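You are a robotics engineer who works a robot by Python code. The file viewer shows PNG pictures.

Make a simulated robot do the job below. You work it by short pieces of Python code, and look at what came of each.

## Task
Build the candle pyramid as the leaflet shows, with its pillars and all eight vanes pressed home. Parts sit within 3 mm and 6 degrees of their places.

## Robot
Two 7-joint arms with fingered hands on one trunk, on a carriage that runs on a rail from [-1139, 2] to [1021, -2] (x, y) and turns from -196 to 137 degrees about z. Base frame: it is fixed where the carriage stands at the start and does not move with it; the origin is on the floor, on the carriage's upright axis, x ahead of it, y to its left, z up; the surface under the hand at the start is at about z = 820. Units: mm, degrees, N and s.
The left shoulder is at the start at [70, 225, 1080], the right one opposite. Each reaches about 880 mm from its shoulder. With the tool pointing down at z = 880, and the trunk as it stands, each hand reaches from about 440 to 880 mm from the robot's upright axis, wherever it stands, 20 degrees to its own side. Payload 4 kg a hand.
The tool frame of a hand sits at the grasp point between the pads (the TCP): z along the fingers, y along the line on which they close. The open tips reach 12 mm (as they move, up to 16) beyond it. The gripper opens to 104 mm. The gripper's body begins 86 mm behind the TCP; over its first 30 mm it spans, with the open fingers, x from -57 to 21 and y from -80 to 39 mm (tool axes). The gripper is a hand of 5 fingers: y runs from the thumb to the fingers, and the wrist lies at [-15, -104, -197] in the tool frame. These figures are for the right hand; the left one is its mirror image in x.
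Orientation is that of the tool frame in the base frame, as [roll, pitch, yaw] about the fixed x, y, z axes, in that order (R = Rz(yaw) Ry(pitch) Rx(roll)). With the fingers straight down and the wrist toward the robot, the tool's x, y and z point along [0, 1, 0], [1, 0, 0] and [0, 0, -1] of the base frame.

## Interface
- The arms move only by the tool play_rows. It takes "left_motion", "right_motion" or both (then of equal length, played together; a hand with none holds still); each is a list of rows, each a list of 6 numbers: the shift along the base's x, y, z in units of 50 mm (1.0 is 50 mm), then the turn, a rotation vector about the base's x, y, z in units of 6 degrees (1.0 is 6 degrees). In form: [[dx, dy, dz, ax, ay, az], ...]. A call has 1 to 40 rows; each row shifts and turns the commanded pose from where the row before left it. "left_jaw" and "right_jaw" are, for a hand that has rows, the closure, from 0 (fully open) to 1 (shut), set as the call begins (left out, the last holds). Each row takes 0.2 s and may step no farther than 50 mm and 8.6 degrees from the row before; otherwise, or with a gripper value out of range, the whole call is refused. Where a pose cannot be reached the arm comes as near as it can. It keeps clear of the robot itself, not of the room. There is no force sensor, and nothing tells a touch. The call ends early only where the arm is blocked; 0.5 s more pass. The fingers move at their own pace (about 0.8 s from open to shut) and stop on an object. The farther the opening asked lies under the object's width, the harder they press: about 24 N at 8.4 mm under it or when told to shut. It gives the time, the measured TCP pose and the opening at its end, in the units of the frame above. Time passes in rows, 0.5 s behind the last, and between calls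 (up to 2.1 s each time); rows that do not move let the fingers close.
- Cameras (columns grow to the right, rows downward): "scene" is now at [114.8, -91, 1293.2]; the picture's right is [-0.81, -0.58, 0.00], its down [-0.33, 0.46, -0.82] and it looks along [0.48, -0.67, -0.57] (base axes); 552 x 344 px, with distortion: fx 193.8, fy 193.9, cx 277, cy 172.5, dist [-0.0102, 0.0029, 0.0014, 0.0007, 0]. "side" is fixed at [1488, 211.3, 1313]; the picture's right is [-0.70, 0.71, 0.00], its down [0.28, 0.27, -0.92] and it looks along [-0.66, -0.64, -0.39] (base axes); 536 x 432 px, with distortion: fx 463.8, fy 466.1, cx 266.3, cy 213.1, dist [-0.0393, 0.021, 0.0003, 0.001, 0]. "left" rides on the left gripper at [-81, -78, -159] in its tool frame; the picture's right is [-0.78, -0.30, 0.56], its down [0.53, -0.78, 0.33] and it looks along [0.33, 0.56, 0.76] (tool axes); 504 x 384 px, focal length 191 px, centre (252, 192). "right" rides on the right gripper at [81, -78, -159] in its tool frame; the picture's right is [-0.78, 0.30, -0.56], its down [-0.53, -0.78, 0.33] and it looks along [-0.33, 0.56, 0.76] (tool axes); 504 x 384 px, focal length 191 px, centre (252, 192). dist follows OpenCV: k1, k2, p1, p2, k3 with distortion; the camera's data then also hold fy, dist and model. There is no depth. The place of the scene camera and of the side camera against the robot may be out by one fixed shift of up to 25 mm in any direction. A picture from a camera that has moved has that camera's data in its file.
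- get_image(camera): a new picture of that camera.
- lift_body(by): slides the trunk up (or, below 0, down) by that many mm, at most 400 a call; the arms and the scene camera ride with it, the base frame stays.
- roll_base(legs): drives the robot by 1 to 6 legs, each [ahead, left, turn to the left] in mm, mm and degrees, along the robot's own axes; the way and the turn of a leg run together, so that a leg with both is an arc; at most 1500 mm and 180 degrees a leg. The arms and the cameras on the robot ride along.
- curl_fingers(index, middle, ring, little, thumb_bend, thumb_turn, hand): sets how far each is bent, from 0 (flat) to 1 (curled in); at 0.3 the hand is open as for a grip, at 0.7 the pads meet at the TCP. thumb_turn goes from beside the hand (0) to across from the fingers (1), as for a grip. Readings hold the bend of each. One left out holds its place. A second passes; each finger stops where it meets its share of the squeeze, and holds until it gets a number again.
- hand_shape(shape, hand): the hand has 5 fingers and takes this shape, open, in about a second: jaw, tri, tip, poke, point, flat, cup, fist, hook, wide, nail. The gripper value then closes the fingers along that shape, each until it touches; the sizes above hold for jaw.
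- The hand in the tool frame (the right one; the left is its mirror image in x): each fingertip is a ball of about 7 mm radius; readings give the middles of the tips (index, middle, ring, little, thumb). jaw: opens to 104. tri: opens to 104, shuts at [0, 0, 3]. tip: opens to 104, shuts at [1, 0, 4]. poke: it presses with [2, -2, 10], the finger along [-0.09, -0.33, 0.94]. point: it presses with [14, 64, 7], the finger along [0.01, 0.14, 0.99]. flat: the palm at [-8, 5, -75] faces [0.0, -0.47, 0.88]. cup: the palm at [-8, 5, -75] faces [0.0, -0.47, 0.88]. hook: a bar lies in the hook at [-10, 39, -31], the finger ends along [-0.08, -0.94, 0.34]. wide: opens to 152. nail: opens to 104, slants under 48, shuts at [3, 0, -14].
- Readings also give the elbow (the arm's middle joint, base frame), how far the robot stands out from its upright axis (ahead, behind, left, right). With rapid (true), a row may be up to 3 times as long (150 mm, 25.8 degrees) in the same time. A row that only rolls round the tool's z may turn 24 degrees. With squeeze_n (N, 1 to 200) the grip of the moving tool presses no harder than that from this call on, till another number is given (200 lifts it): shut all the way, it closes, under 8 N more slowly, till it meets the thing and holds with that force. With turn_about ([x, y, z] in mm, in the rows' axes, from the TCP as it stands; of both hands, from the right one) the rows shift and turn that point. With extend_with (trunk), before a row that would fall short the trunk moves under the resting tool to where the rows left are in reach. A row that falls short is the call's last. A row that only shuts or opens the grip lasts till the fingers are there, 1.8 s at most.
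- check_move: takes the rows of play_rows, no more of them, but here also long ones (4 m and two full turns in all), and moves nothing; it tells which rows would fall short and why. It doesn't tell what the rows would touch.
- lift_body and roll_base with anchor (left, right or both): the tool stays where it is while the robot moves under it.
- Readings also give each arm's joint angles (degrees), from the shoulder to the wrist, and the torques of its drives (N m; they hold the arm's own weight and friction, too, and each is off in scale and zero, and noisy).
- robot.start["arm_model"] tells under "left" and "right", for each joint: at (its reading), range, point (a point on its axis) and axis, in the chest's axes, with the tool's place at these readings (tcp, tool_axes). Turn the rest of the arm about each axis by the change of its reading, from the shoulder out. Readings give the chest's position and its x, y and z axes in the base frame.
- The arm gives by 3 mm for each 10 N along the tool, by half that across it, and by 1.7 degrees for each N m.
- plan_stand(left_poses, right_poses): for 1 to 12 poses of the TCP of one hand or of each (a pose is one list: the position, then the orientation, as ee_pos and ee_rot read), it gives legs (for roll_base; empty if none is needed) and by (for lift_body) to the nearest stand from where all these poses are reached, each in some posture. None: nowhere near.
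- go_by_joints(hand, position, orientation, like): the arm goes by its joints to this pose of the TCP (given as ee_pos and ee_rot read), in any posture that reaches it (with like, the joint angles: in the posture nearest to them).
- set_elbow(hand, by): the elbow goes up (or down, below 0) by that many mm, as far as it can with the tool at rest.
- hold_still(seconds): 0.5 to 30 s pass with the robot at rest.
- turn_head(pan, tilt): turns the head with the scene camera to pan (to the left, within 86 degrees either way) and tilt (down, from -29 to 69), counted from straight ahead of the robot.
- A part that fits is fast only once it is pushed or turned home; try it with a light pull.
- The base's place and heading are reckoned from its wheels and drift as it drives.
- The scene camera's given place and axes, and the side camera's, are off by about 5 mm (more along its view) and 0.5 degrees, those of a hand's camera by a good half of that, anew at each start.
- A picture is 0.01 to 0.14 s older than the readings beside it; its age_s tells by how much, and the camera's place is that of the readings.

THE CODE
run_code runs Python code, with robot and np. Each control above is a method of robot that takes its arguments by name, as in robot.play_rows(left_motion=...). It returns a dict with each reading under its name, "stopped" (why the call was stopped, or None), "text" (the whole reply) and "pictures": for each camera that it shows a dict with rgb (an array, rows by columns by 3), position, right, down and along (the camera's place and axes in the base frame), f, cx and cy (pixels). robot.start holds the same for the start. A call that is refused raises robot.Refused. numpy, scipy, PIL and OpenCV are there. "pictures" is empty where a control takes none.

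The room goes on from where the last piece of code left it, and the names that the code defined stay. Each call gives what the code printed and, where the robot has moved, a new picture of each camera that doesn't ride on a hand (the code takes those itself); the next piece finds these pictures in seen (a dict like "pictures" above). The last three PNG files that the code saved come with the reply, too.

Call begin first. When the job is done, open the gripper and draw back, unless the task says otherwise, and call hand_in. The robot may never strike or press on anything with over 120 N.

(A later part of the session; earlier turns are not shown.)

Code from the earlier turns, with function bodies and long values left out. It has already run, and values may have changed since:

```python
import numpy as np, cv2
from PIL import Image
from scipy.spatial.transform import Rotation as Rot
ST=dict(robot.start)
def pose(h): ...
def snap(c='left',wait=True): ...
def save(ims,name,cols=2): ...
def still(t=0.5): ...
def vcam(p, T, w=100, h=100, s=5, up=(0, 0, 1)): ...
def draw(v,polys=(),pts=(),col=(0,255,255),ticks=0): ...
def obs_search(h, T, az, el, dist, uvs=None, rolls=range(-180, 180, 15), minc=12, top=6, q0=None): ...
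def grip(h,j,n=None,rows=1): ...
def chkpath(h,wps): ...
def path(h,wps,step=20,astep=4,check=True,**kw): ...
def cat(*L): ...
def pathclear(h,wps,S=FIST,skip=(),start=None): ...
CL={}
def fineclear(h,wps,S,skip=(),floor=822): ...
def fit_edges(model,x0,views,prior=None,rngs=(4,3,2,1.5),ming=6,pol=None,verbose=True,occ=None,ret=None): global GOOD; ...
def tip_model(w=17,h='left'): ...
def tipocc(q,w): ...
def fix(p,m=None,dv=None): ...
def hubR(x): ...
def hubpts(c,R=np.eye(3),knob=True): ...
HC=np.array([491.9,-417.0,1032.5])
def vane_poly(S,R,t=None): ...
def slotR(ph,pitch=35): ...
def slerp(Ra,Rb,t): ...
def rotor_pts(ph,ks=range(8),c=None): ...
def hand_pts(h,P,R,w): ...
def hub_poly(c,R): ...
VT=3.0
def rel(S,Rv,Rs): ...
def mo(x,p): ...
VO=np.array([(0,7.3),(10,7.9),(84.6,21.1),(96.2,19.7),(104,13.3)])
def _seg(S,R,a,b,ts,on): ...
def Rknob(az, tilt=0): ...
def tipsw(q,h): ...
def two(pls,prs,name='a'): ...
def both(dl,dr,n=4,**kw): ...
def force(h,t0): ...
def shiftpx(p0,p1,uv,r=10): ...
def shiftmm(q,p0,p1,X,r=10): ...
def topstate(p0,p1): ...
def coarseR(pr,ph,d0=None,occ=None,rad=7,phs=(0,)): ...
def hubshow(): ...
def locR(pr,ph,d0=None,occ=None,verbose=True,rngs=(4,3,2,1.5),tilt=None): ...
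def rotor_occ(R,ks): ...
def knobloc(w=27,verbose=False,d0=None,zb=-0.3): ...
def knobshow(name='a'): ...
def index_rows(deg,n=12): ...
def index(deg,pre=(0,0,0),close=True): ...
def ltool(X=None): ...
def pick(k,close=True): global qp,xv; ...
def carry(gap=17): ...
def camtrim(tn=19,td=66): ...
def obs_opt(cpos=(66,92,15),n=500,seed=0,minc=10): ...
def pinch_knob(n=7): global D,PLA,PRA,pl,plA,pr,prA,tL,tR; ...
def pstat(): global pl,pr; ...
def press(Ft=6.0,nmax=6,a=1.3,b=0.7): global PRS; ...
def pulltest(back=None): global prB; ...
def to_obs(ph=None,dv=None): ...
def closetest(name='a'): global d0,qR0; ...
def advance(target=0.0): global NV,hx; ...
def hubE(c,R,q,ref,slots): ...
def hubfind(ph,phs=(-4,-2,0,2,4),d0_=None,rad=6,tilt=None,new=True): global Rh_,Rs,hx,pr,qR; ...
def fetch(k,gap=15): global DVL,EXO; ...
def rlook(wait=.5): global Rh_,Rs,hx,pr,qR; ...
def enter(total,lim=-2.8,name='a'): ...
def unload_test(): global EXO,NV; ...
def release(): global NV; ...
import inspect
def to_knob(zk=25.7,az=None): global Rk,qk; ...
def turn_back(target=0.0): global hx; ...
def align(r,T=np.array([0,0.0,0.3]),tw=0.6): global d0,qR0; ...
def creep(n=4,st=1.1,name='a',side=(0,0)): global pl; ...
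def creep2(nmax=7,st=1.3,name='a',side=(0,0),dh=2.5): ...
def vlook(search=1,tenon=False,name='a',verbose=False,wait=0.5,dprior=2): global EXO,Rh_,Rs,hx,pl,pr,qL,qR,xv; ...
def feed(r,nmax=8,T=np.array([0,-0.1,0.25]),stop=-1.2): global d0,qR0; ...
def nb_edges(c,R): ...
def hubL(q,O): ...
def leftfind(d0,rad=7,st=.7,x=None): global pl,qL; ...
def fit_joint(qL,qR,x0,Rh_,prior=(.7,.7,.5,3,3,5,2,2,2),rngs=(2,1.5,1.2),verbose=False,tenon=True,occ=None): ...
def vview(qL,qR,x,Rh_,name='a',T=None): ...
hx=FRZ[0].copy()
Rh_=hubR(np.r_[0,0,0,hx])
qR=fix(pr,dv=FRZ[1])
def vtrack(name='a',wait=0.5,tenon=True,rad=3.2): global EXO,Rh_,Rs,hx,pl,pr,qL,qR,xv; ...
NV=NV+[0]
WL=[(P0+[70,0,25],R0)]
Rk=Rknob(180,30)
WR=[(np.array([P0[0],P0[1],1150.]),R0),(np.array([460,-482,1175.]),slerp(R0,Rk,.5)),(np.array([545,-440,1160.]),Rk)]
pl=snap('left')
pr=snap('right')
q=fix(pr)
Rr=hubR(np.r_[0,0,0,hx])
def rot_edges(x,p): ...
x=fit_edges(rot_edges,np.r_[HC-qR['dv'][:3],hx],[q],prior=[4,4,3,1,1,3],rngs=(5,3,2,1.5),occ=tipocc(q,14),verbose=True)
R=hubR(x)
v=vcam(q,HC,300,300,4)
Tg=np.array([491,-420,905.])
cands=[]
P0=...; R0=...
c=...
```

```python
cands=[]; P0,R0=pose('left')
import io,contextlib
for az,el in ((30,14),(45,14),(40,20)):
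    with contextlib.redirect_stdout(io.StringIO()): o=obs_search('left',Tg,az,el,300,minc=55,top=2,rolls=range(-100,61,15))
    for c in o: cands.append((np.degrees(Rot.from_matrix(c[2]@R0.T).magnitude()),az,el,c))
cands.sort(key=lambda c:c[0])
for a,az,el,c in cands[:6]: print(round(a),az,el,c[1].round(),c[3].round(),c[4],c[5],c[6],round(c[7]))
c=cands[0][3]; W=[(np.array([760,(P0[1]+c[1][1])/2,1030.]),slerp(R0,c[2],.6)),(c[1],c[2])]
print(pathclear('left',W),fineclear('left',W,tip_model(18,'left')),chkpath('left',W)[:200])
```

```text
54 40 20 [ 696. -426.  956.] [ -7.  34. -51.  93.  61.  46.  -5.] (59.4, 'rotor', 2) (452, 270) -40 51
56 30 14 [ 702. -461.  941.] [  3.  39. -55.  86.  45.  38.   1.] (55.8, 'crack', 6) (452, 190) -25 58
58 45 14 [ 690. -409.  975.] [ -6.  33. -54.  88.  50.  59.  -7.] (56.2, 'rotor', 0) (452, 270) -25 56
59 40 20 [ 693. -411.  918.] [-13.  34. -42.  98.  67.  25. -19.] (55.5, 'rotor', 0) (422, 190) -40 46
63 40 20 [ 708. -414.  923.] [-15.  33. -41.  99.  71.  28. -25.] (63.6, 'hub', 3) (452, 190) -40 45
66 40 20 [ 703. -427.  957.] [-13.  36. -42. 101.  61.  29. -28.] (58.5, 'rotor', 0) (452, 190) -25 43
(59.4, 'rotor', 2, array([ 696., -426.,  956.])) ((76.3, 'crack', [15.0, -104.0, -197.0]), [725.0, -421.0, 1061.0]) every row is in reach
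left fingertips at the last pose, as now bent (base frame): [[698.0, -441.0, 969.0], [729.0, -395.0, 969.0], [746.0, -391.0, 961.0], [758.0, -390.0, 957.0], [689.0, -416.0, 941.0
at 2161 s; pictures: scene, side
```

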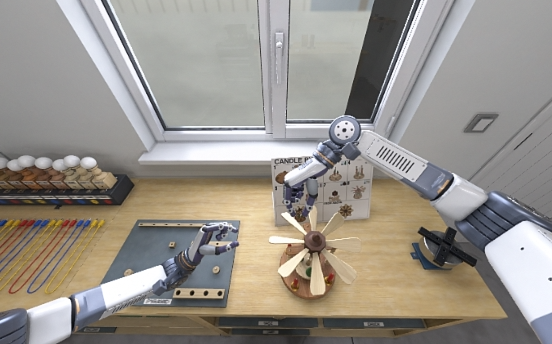

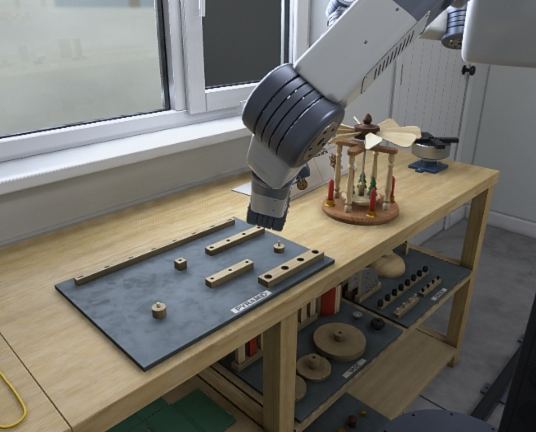

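```python
path('left',W,step=20,astep=5); still(0.8); pl=snap('left')
v=vcam(fix(pl),np.array([491,-420,945.]),300,290,4.2); v['rgb']=np.clip(v['rgb']*1.2,0,255).astype(np.uint8)
Image.fromarray(v['rgb']).save('a.png')
```

```text
left at [ 695.1 -427.1  957.2] err [-0.84 -0.74  0.81] q [-4.7, 36.0, -55.3, 93.2, 65.9, 48.0, -7.8] elbow [1006.2, -54.5, 1124.8] tips [[0.9, 18.3, 3.4], [8.9, -3.1, -46.6], [0.3, -19.2, 3.2]]
at 2164 s; pictures: scene, side, a.png
```

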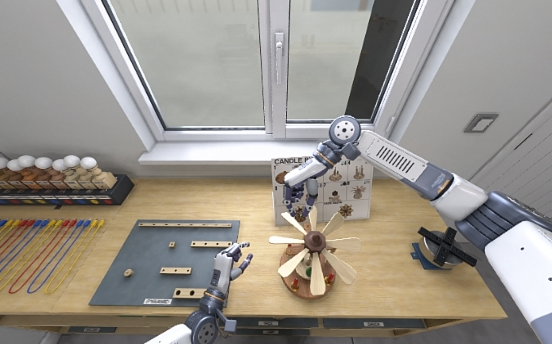

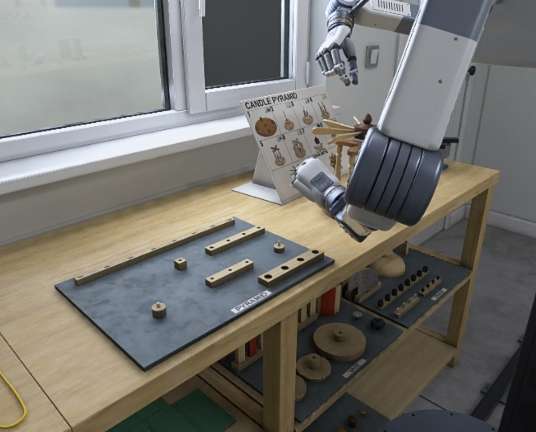

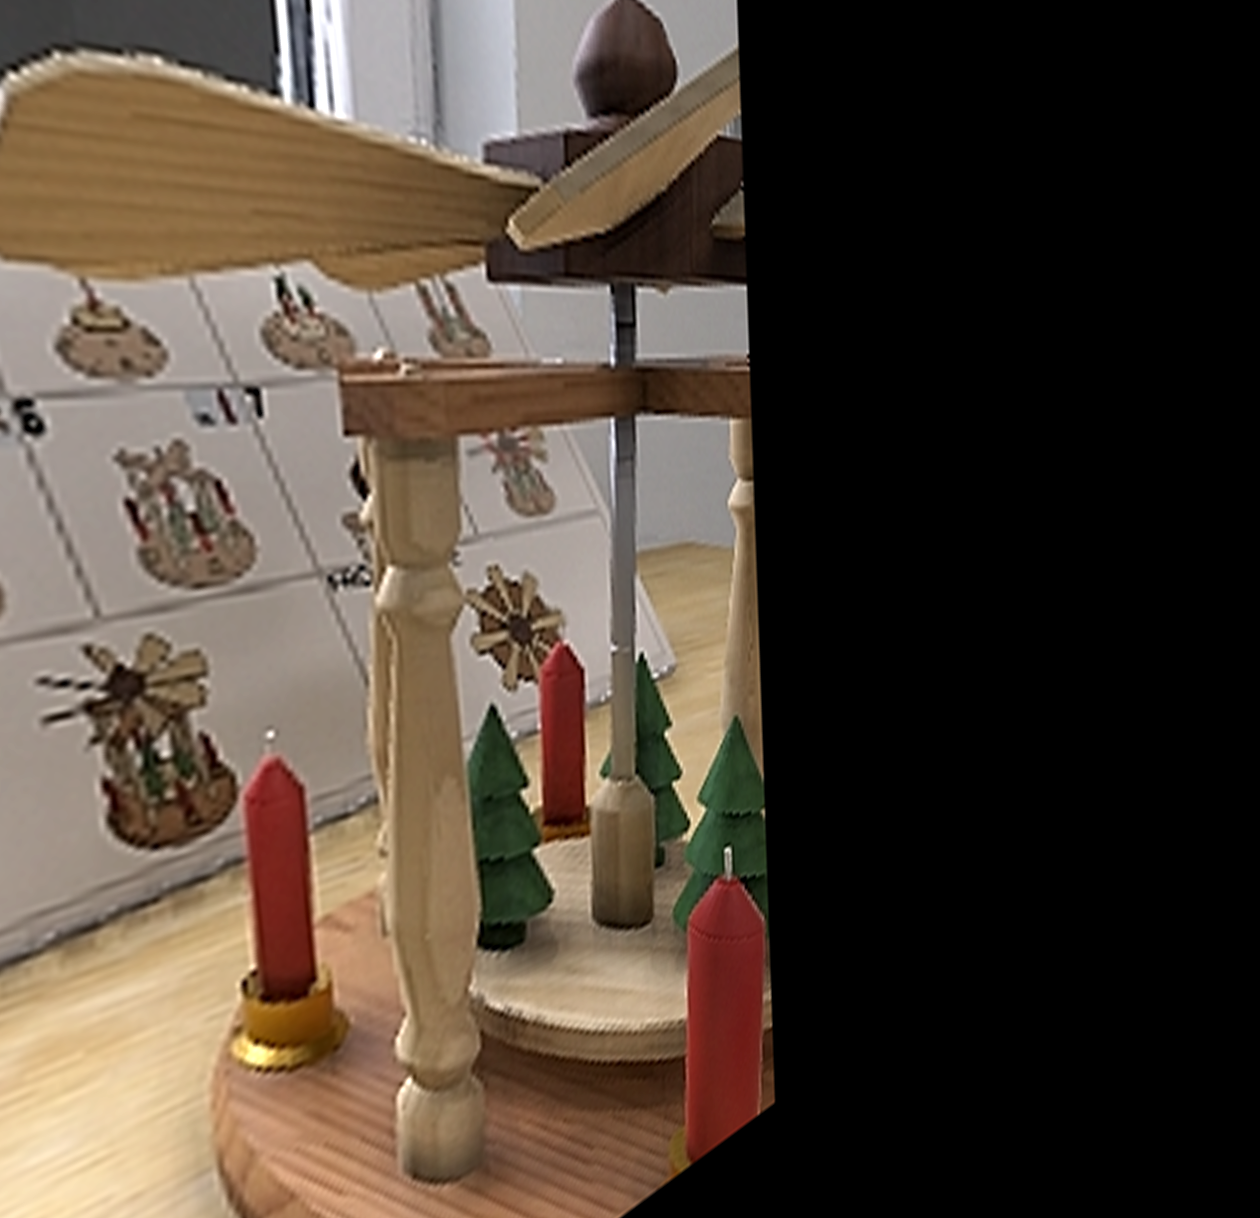

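```python
P0,R0=pose('left'); W=[(P0+[-10,110,0],R0)]
c1=pathclear('left',W); print(c1,fineclear('left',W,tip_model(18,'left'))); assert c1[0]>35
path('left',W,step=20); still(0.8); pl=snap('left')
v=vcam(fix(pl),np.array([491,-420,945.]),300,290,4.2); v['rgb']=np.clip(v['rgb']*1.2,0,255).astype(np.uint8)
Image.fromarray(v['rgb']).save('a.png')
```

```text
(60.9, 'rotor', 0, array([ 693., -405.,  957.])) ((80.7, 'rotor', [-2.0, 22.0, -3.0]), [694.0, -415.0, 957.0])
left at [ 685.2 -317.1  958. ] err [ 0.  -0.1  0.6] q [-16.6, 38.5, -58.8, 99.2, 60.7, 57.5, -12.0] elbow [1019.4, -1.7, 1141.9] tips [[0.9, 18.3, 3.4], [8.9, -3.1, -46.6], [0.3, -19.2, 3.2]]
at 2167 s; pictures: scene, side, a.png
```

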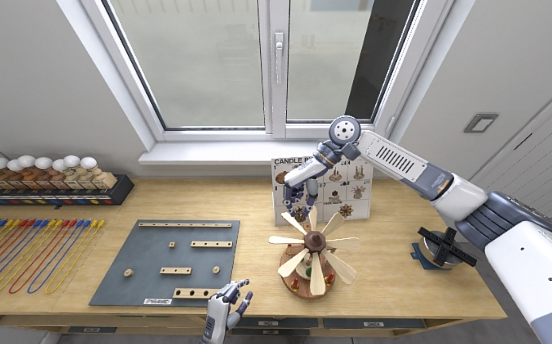

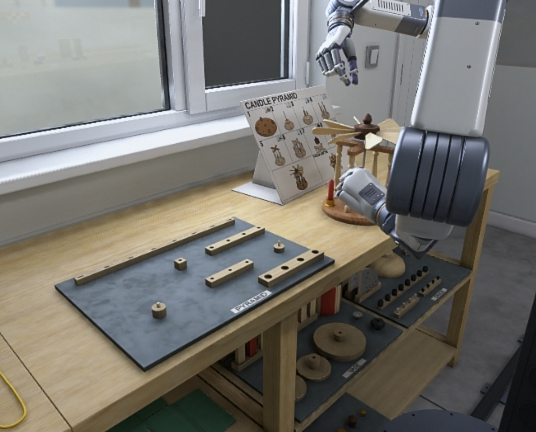

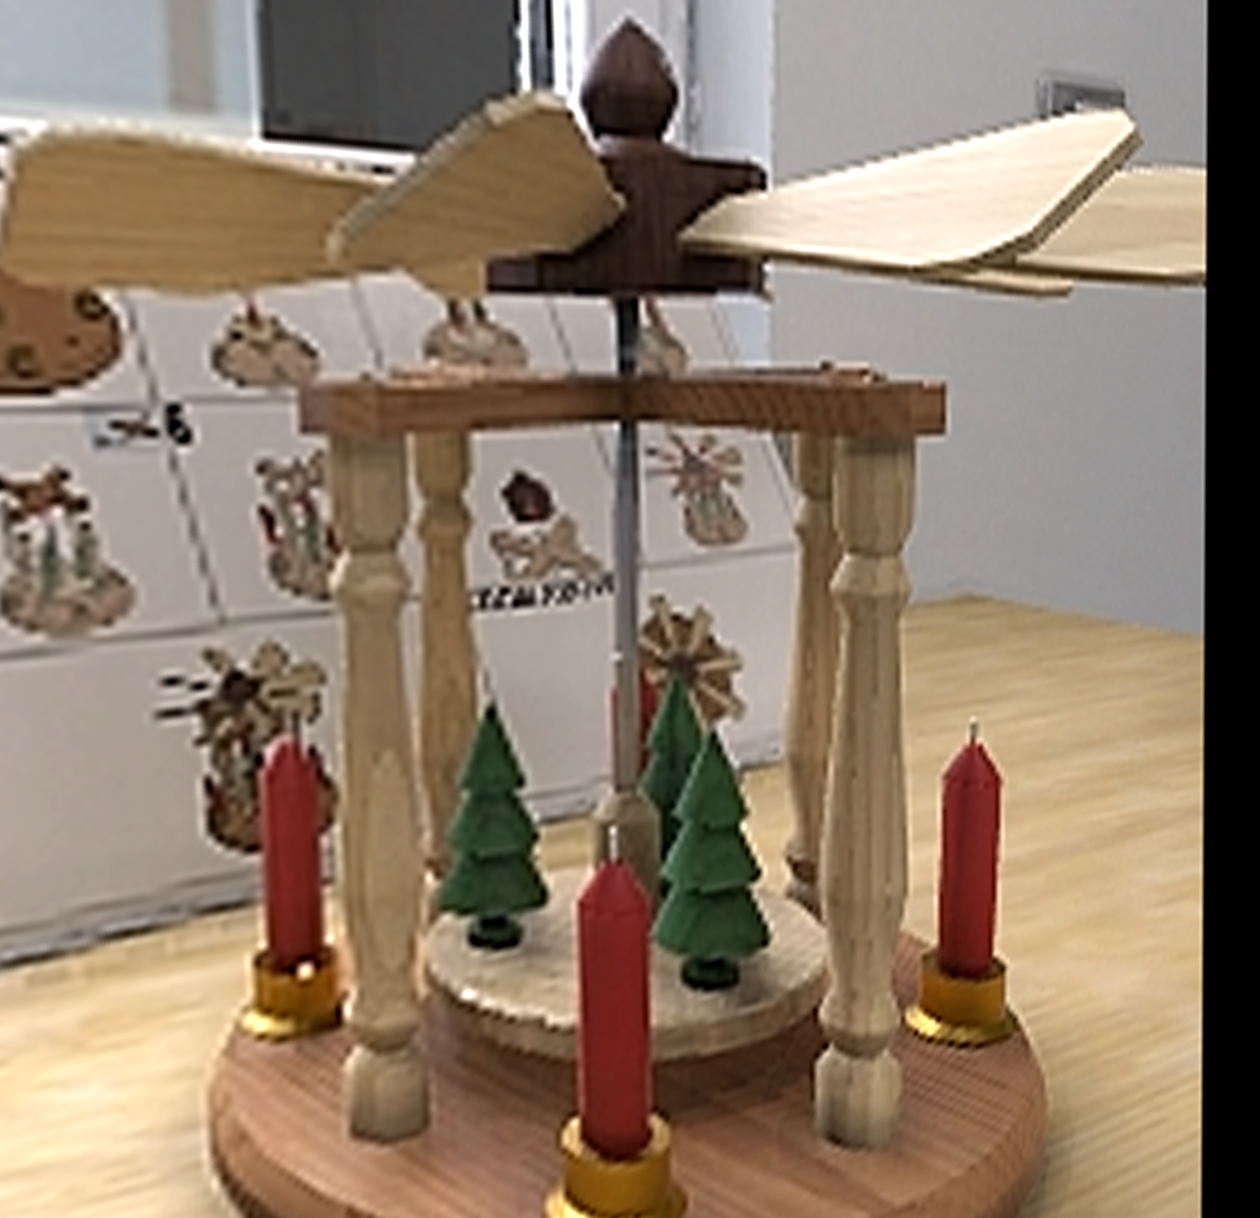

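```python
P0,R0=pose('left'); WL=[(P0+[50,10,60],R0),(P0+[130,20,130],R0)]
print(pathclear('left',WL),chkpath('left',WL)[:120])
P1,R1=pose('right'); WR=[(P1+[-10,0,60],R1),(P1+[-230,40,100],R1)]
print(pathclear('right',WR),chkpath('right',WR)[:160])
```

```text
(94.5, 'rotor', 0, array([ 698., -315.,  973.])) every row is in reach
left fingertips at the last pose, as now bent (base frame): [[818.0, -311.0, 1099.0], [850.0, -265
(102.1, 'tt', 1, array([ 542., -442., 1179.])) every row is in reach
right fingertips at the last pose, as now bent (base frame): [[330.0, -398.0, 1256.0], [313.0, -432.0, 1296.0], [309.0, -450.0, 1295.0], [
at 2167 s; pictures: scene, side
```

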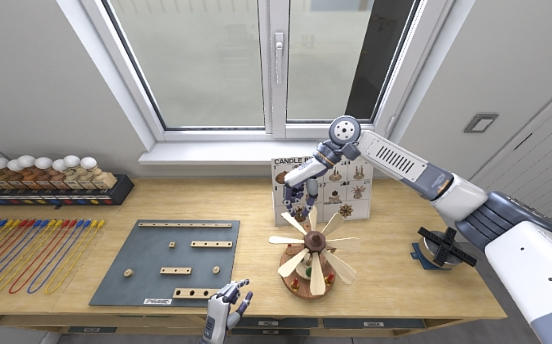

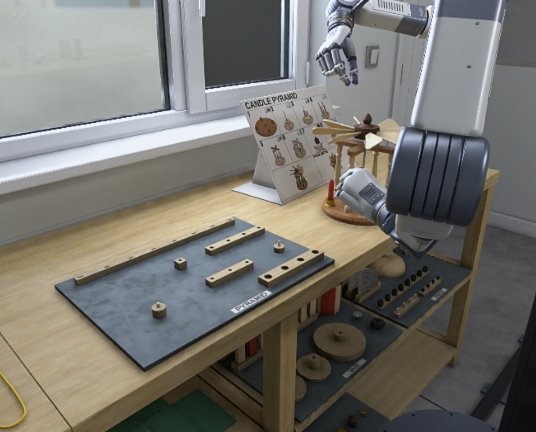

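```python
path('left',WL,step=25); path('right',WR,step=25)
grip('left',0.0,200); grip('right',0.0,200); still(5)
pl=snap('left'); ps=snap('scene'); pd=snap('side'); print(pose('left')[0],pose('right')[0],ST['left_finger_gap'],ST['right_finger_gap'])
a=np.array(Image.fromarray(pd['rgb'][95:245,300:440]).resize((840,900),Image.BICUBIC)); b=np.array(Image.fromarray(ps['rgb'][170:320,240:380]).resize((840,900),Image.BICUBIC))
save([a,b],'a')
```

```text
left at [ 816.4 -297.4 1086.5] err [ 1.1 -0.3 -1.4] q [-29.9, 72.4, -50.3, 124.9, 70.4, 66.8, -9.0] elbow [1142.9, -25.0, 1299.2] tips [[0.9, 18.3, 3.4], [8.9, -3.1, -46.6], [0.3, -19.2, 3.2]]
right at [ 318.7 -399.7 1261.1] err [3.7 2.3 2.3] q [62.3, 62.4, -50.7, 97.1, 127.0, -103.5, -37.7] elbow [75.4, -231.4, 1341.8] tips [[1.3, 14.2, 4.2], [-8.9, -2.7, -47.2], [-0.2, -15.5, 3.1]]
gap 92.0 tips [[0.4, 58.0, 2.1], [8.8, -4.1, -46.1], [25.3, -7.1, -56.5], [35.9, -7.5, -61.9], [0.2, -58.8, 1.7]]
gap 98.8 tips [[0.9, 58.6, 2.4], [-8.4, -4.0, -47.0], [-25.2, -7.8, -55.2], [-37.4, -8.6, -61.3], [-0.4, -60.2, 0.6]]
[ 816.  -297.2 1086.4] [ 318.3 -399.6 1261. ] 92.0 98.8
at 2189 s; pictures: scene, side, a.png
```

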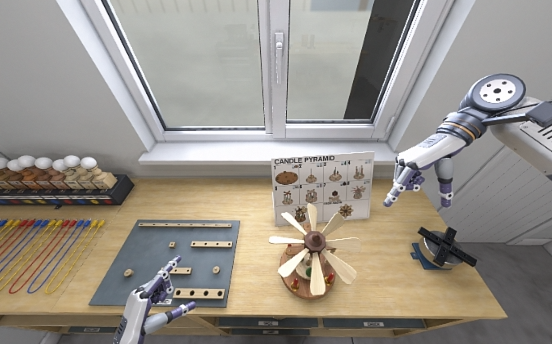

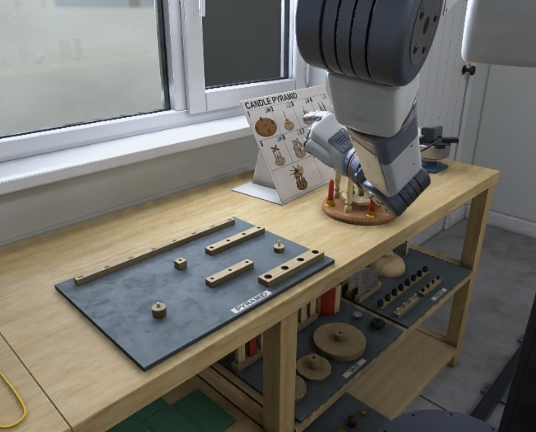

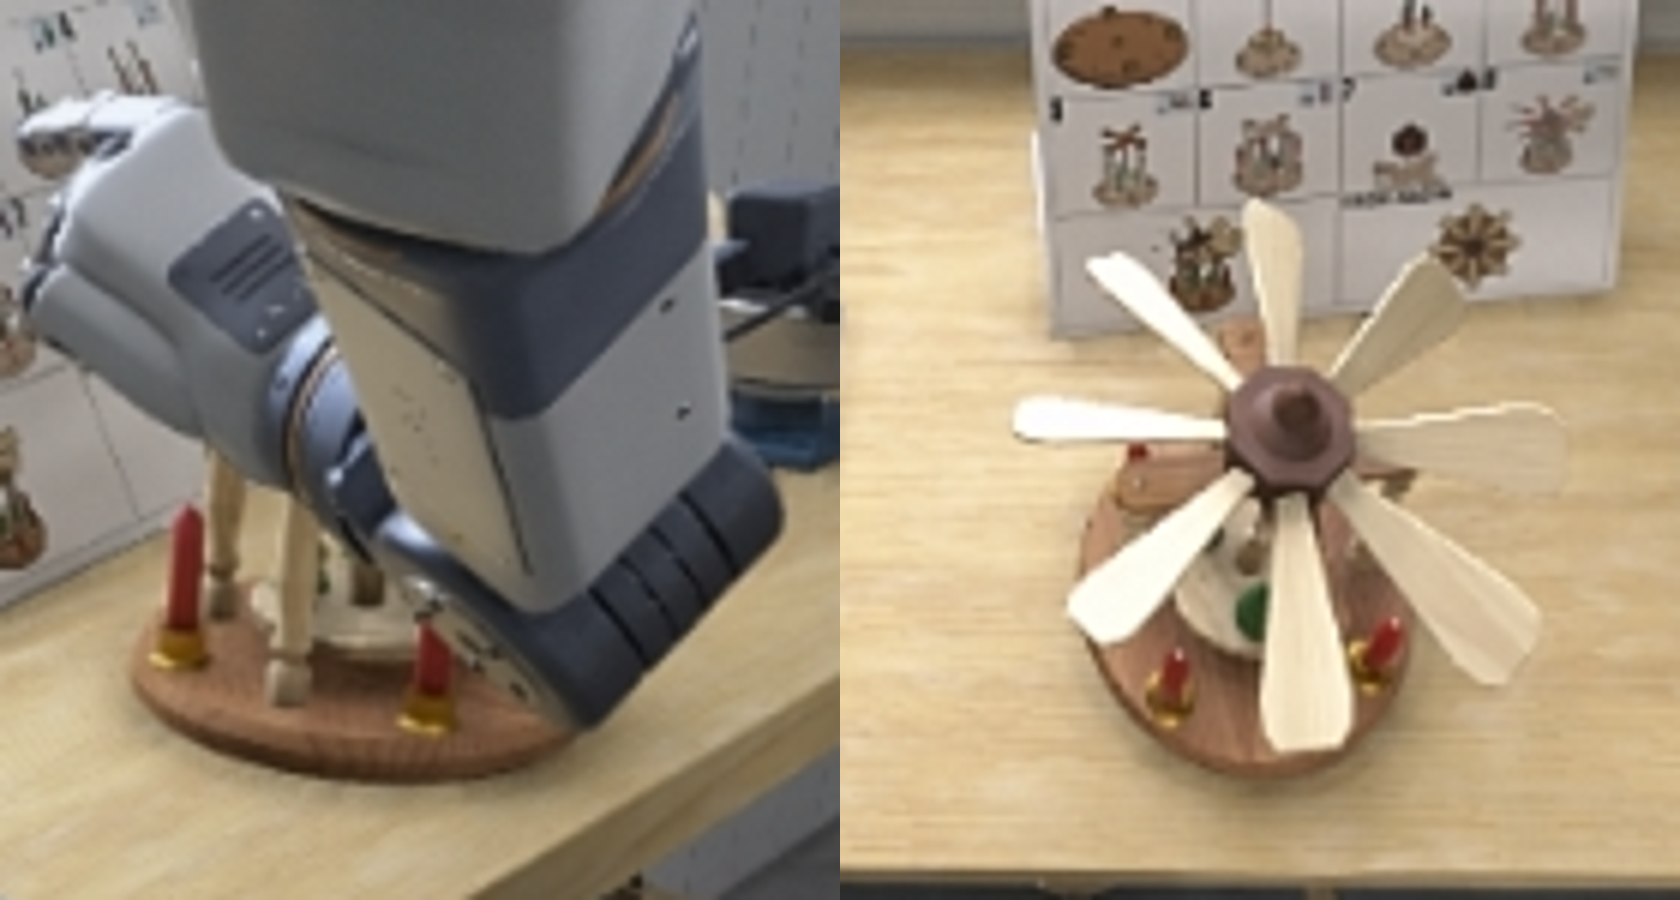

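Request:
hand_in()

```text
Handed in.
```

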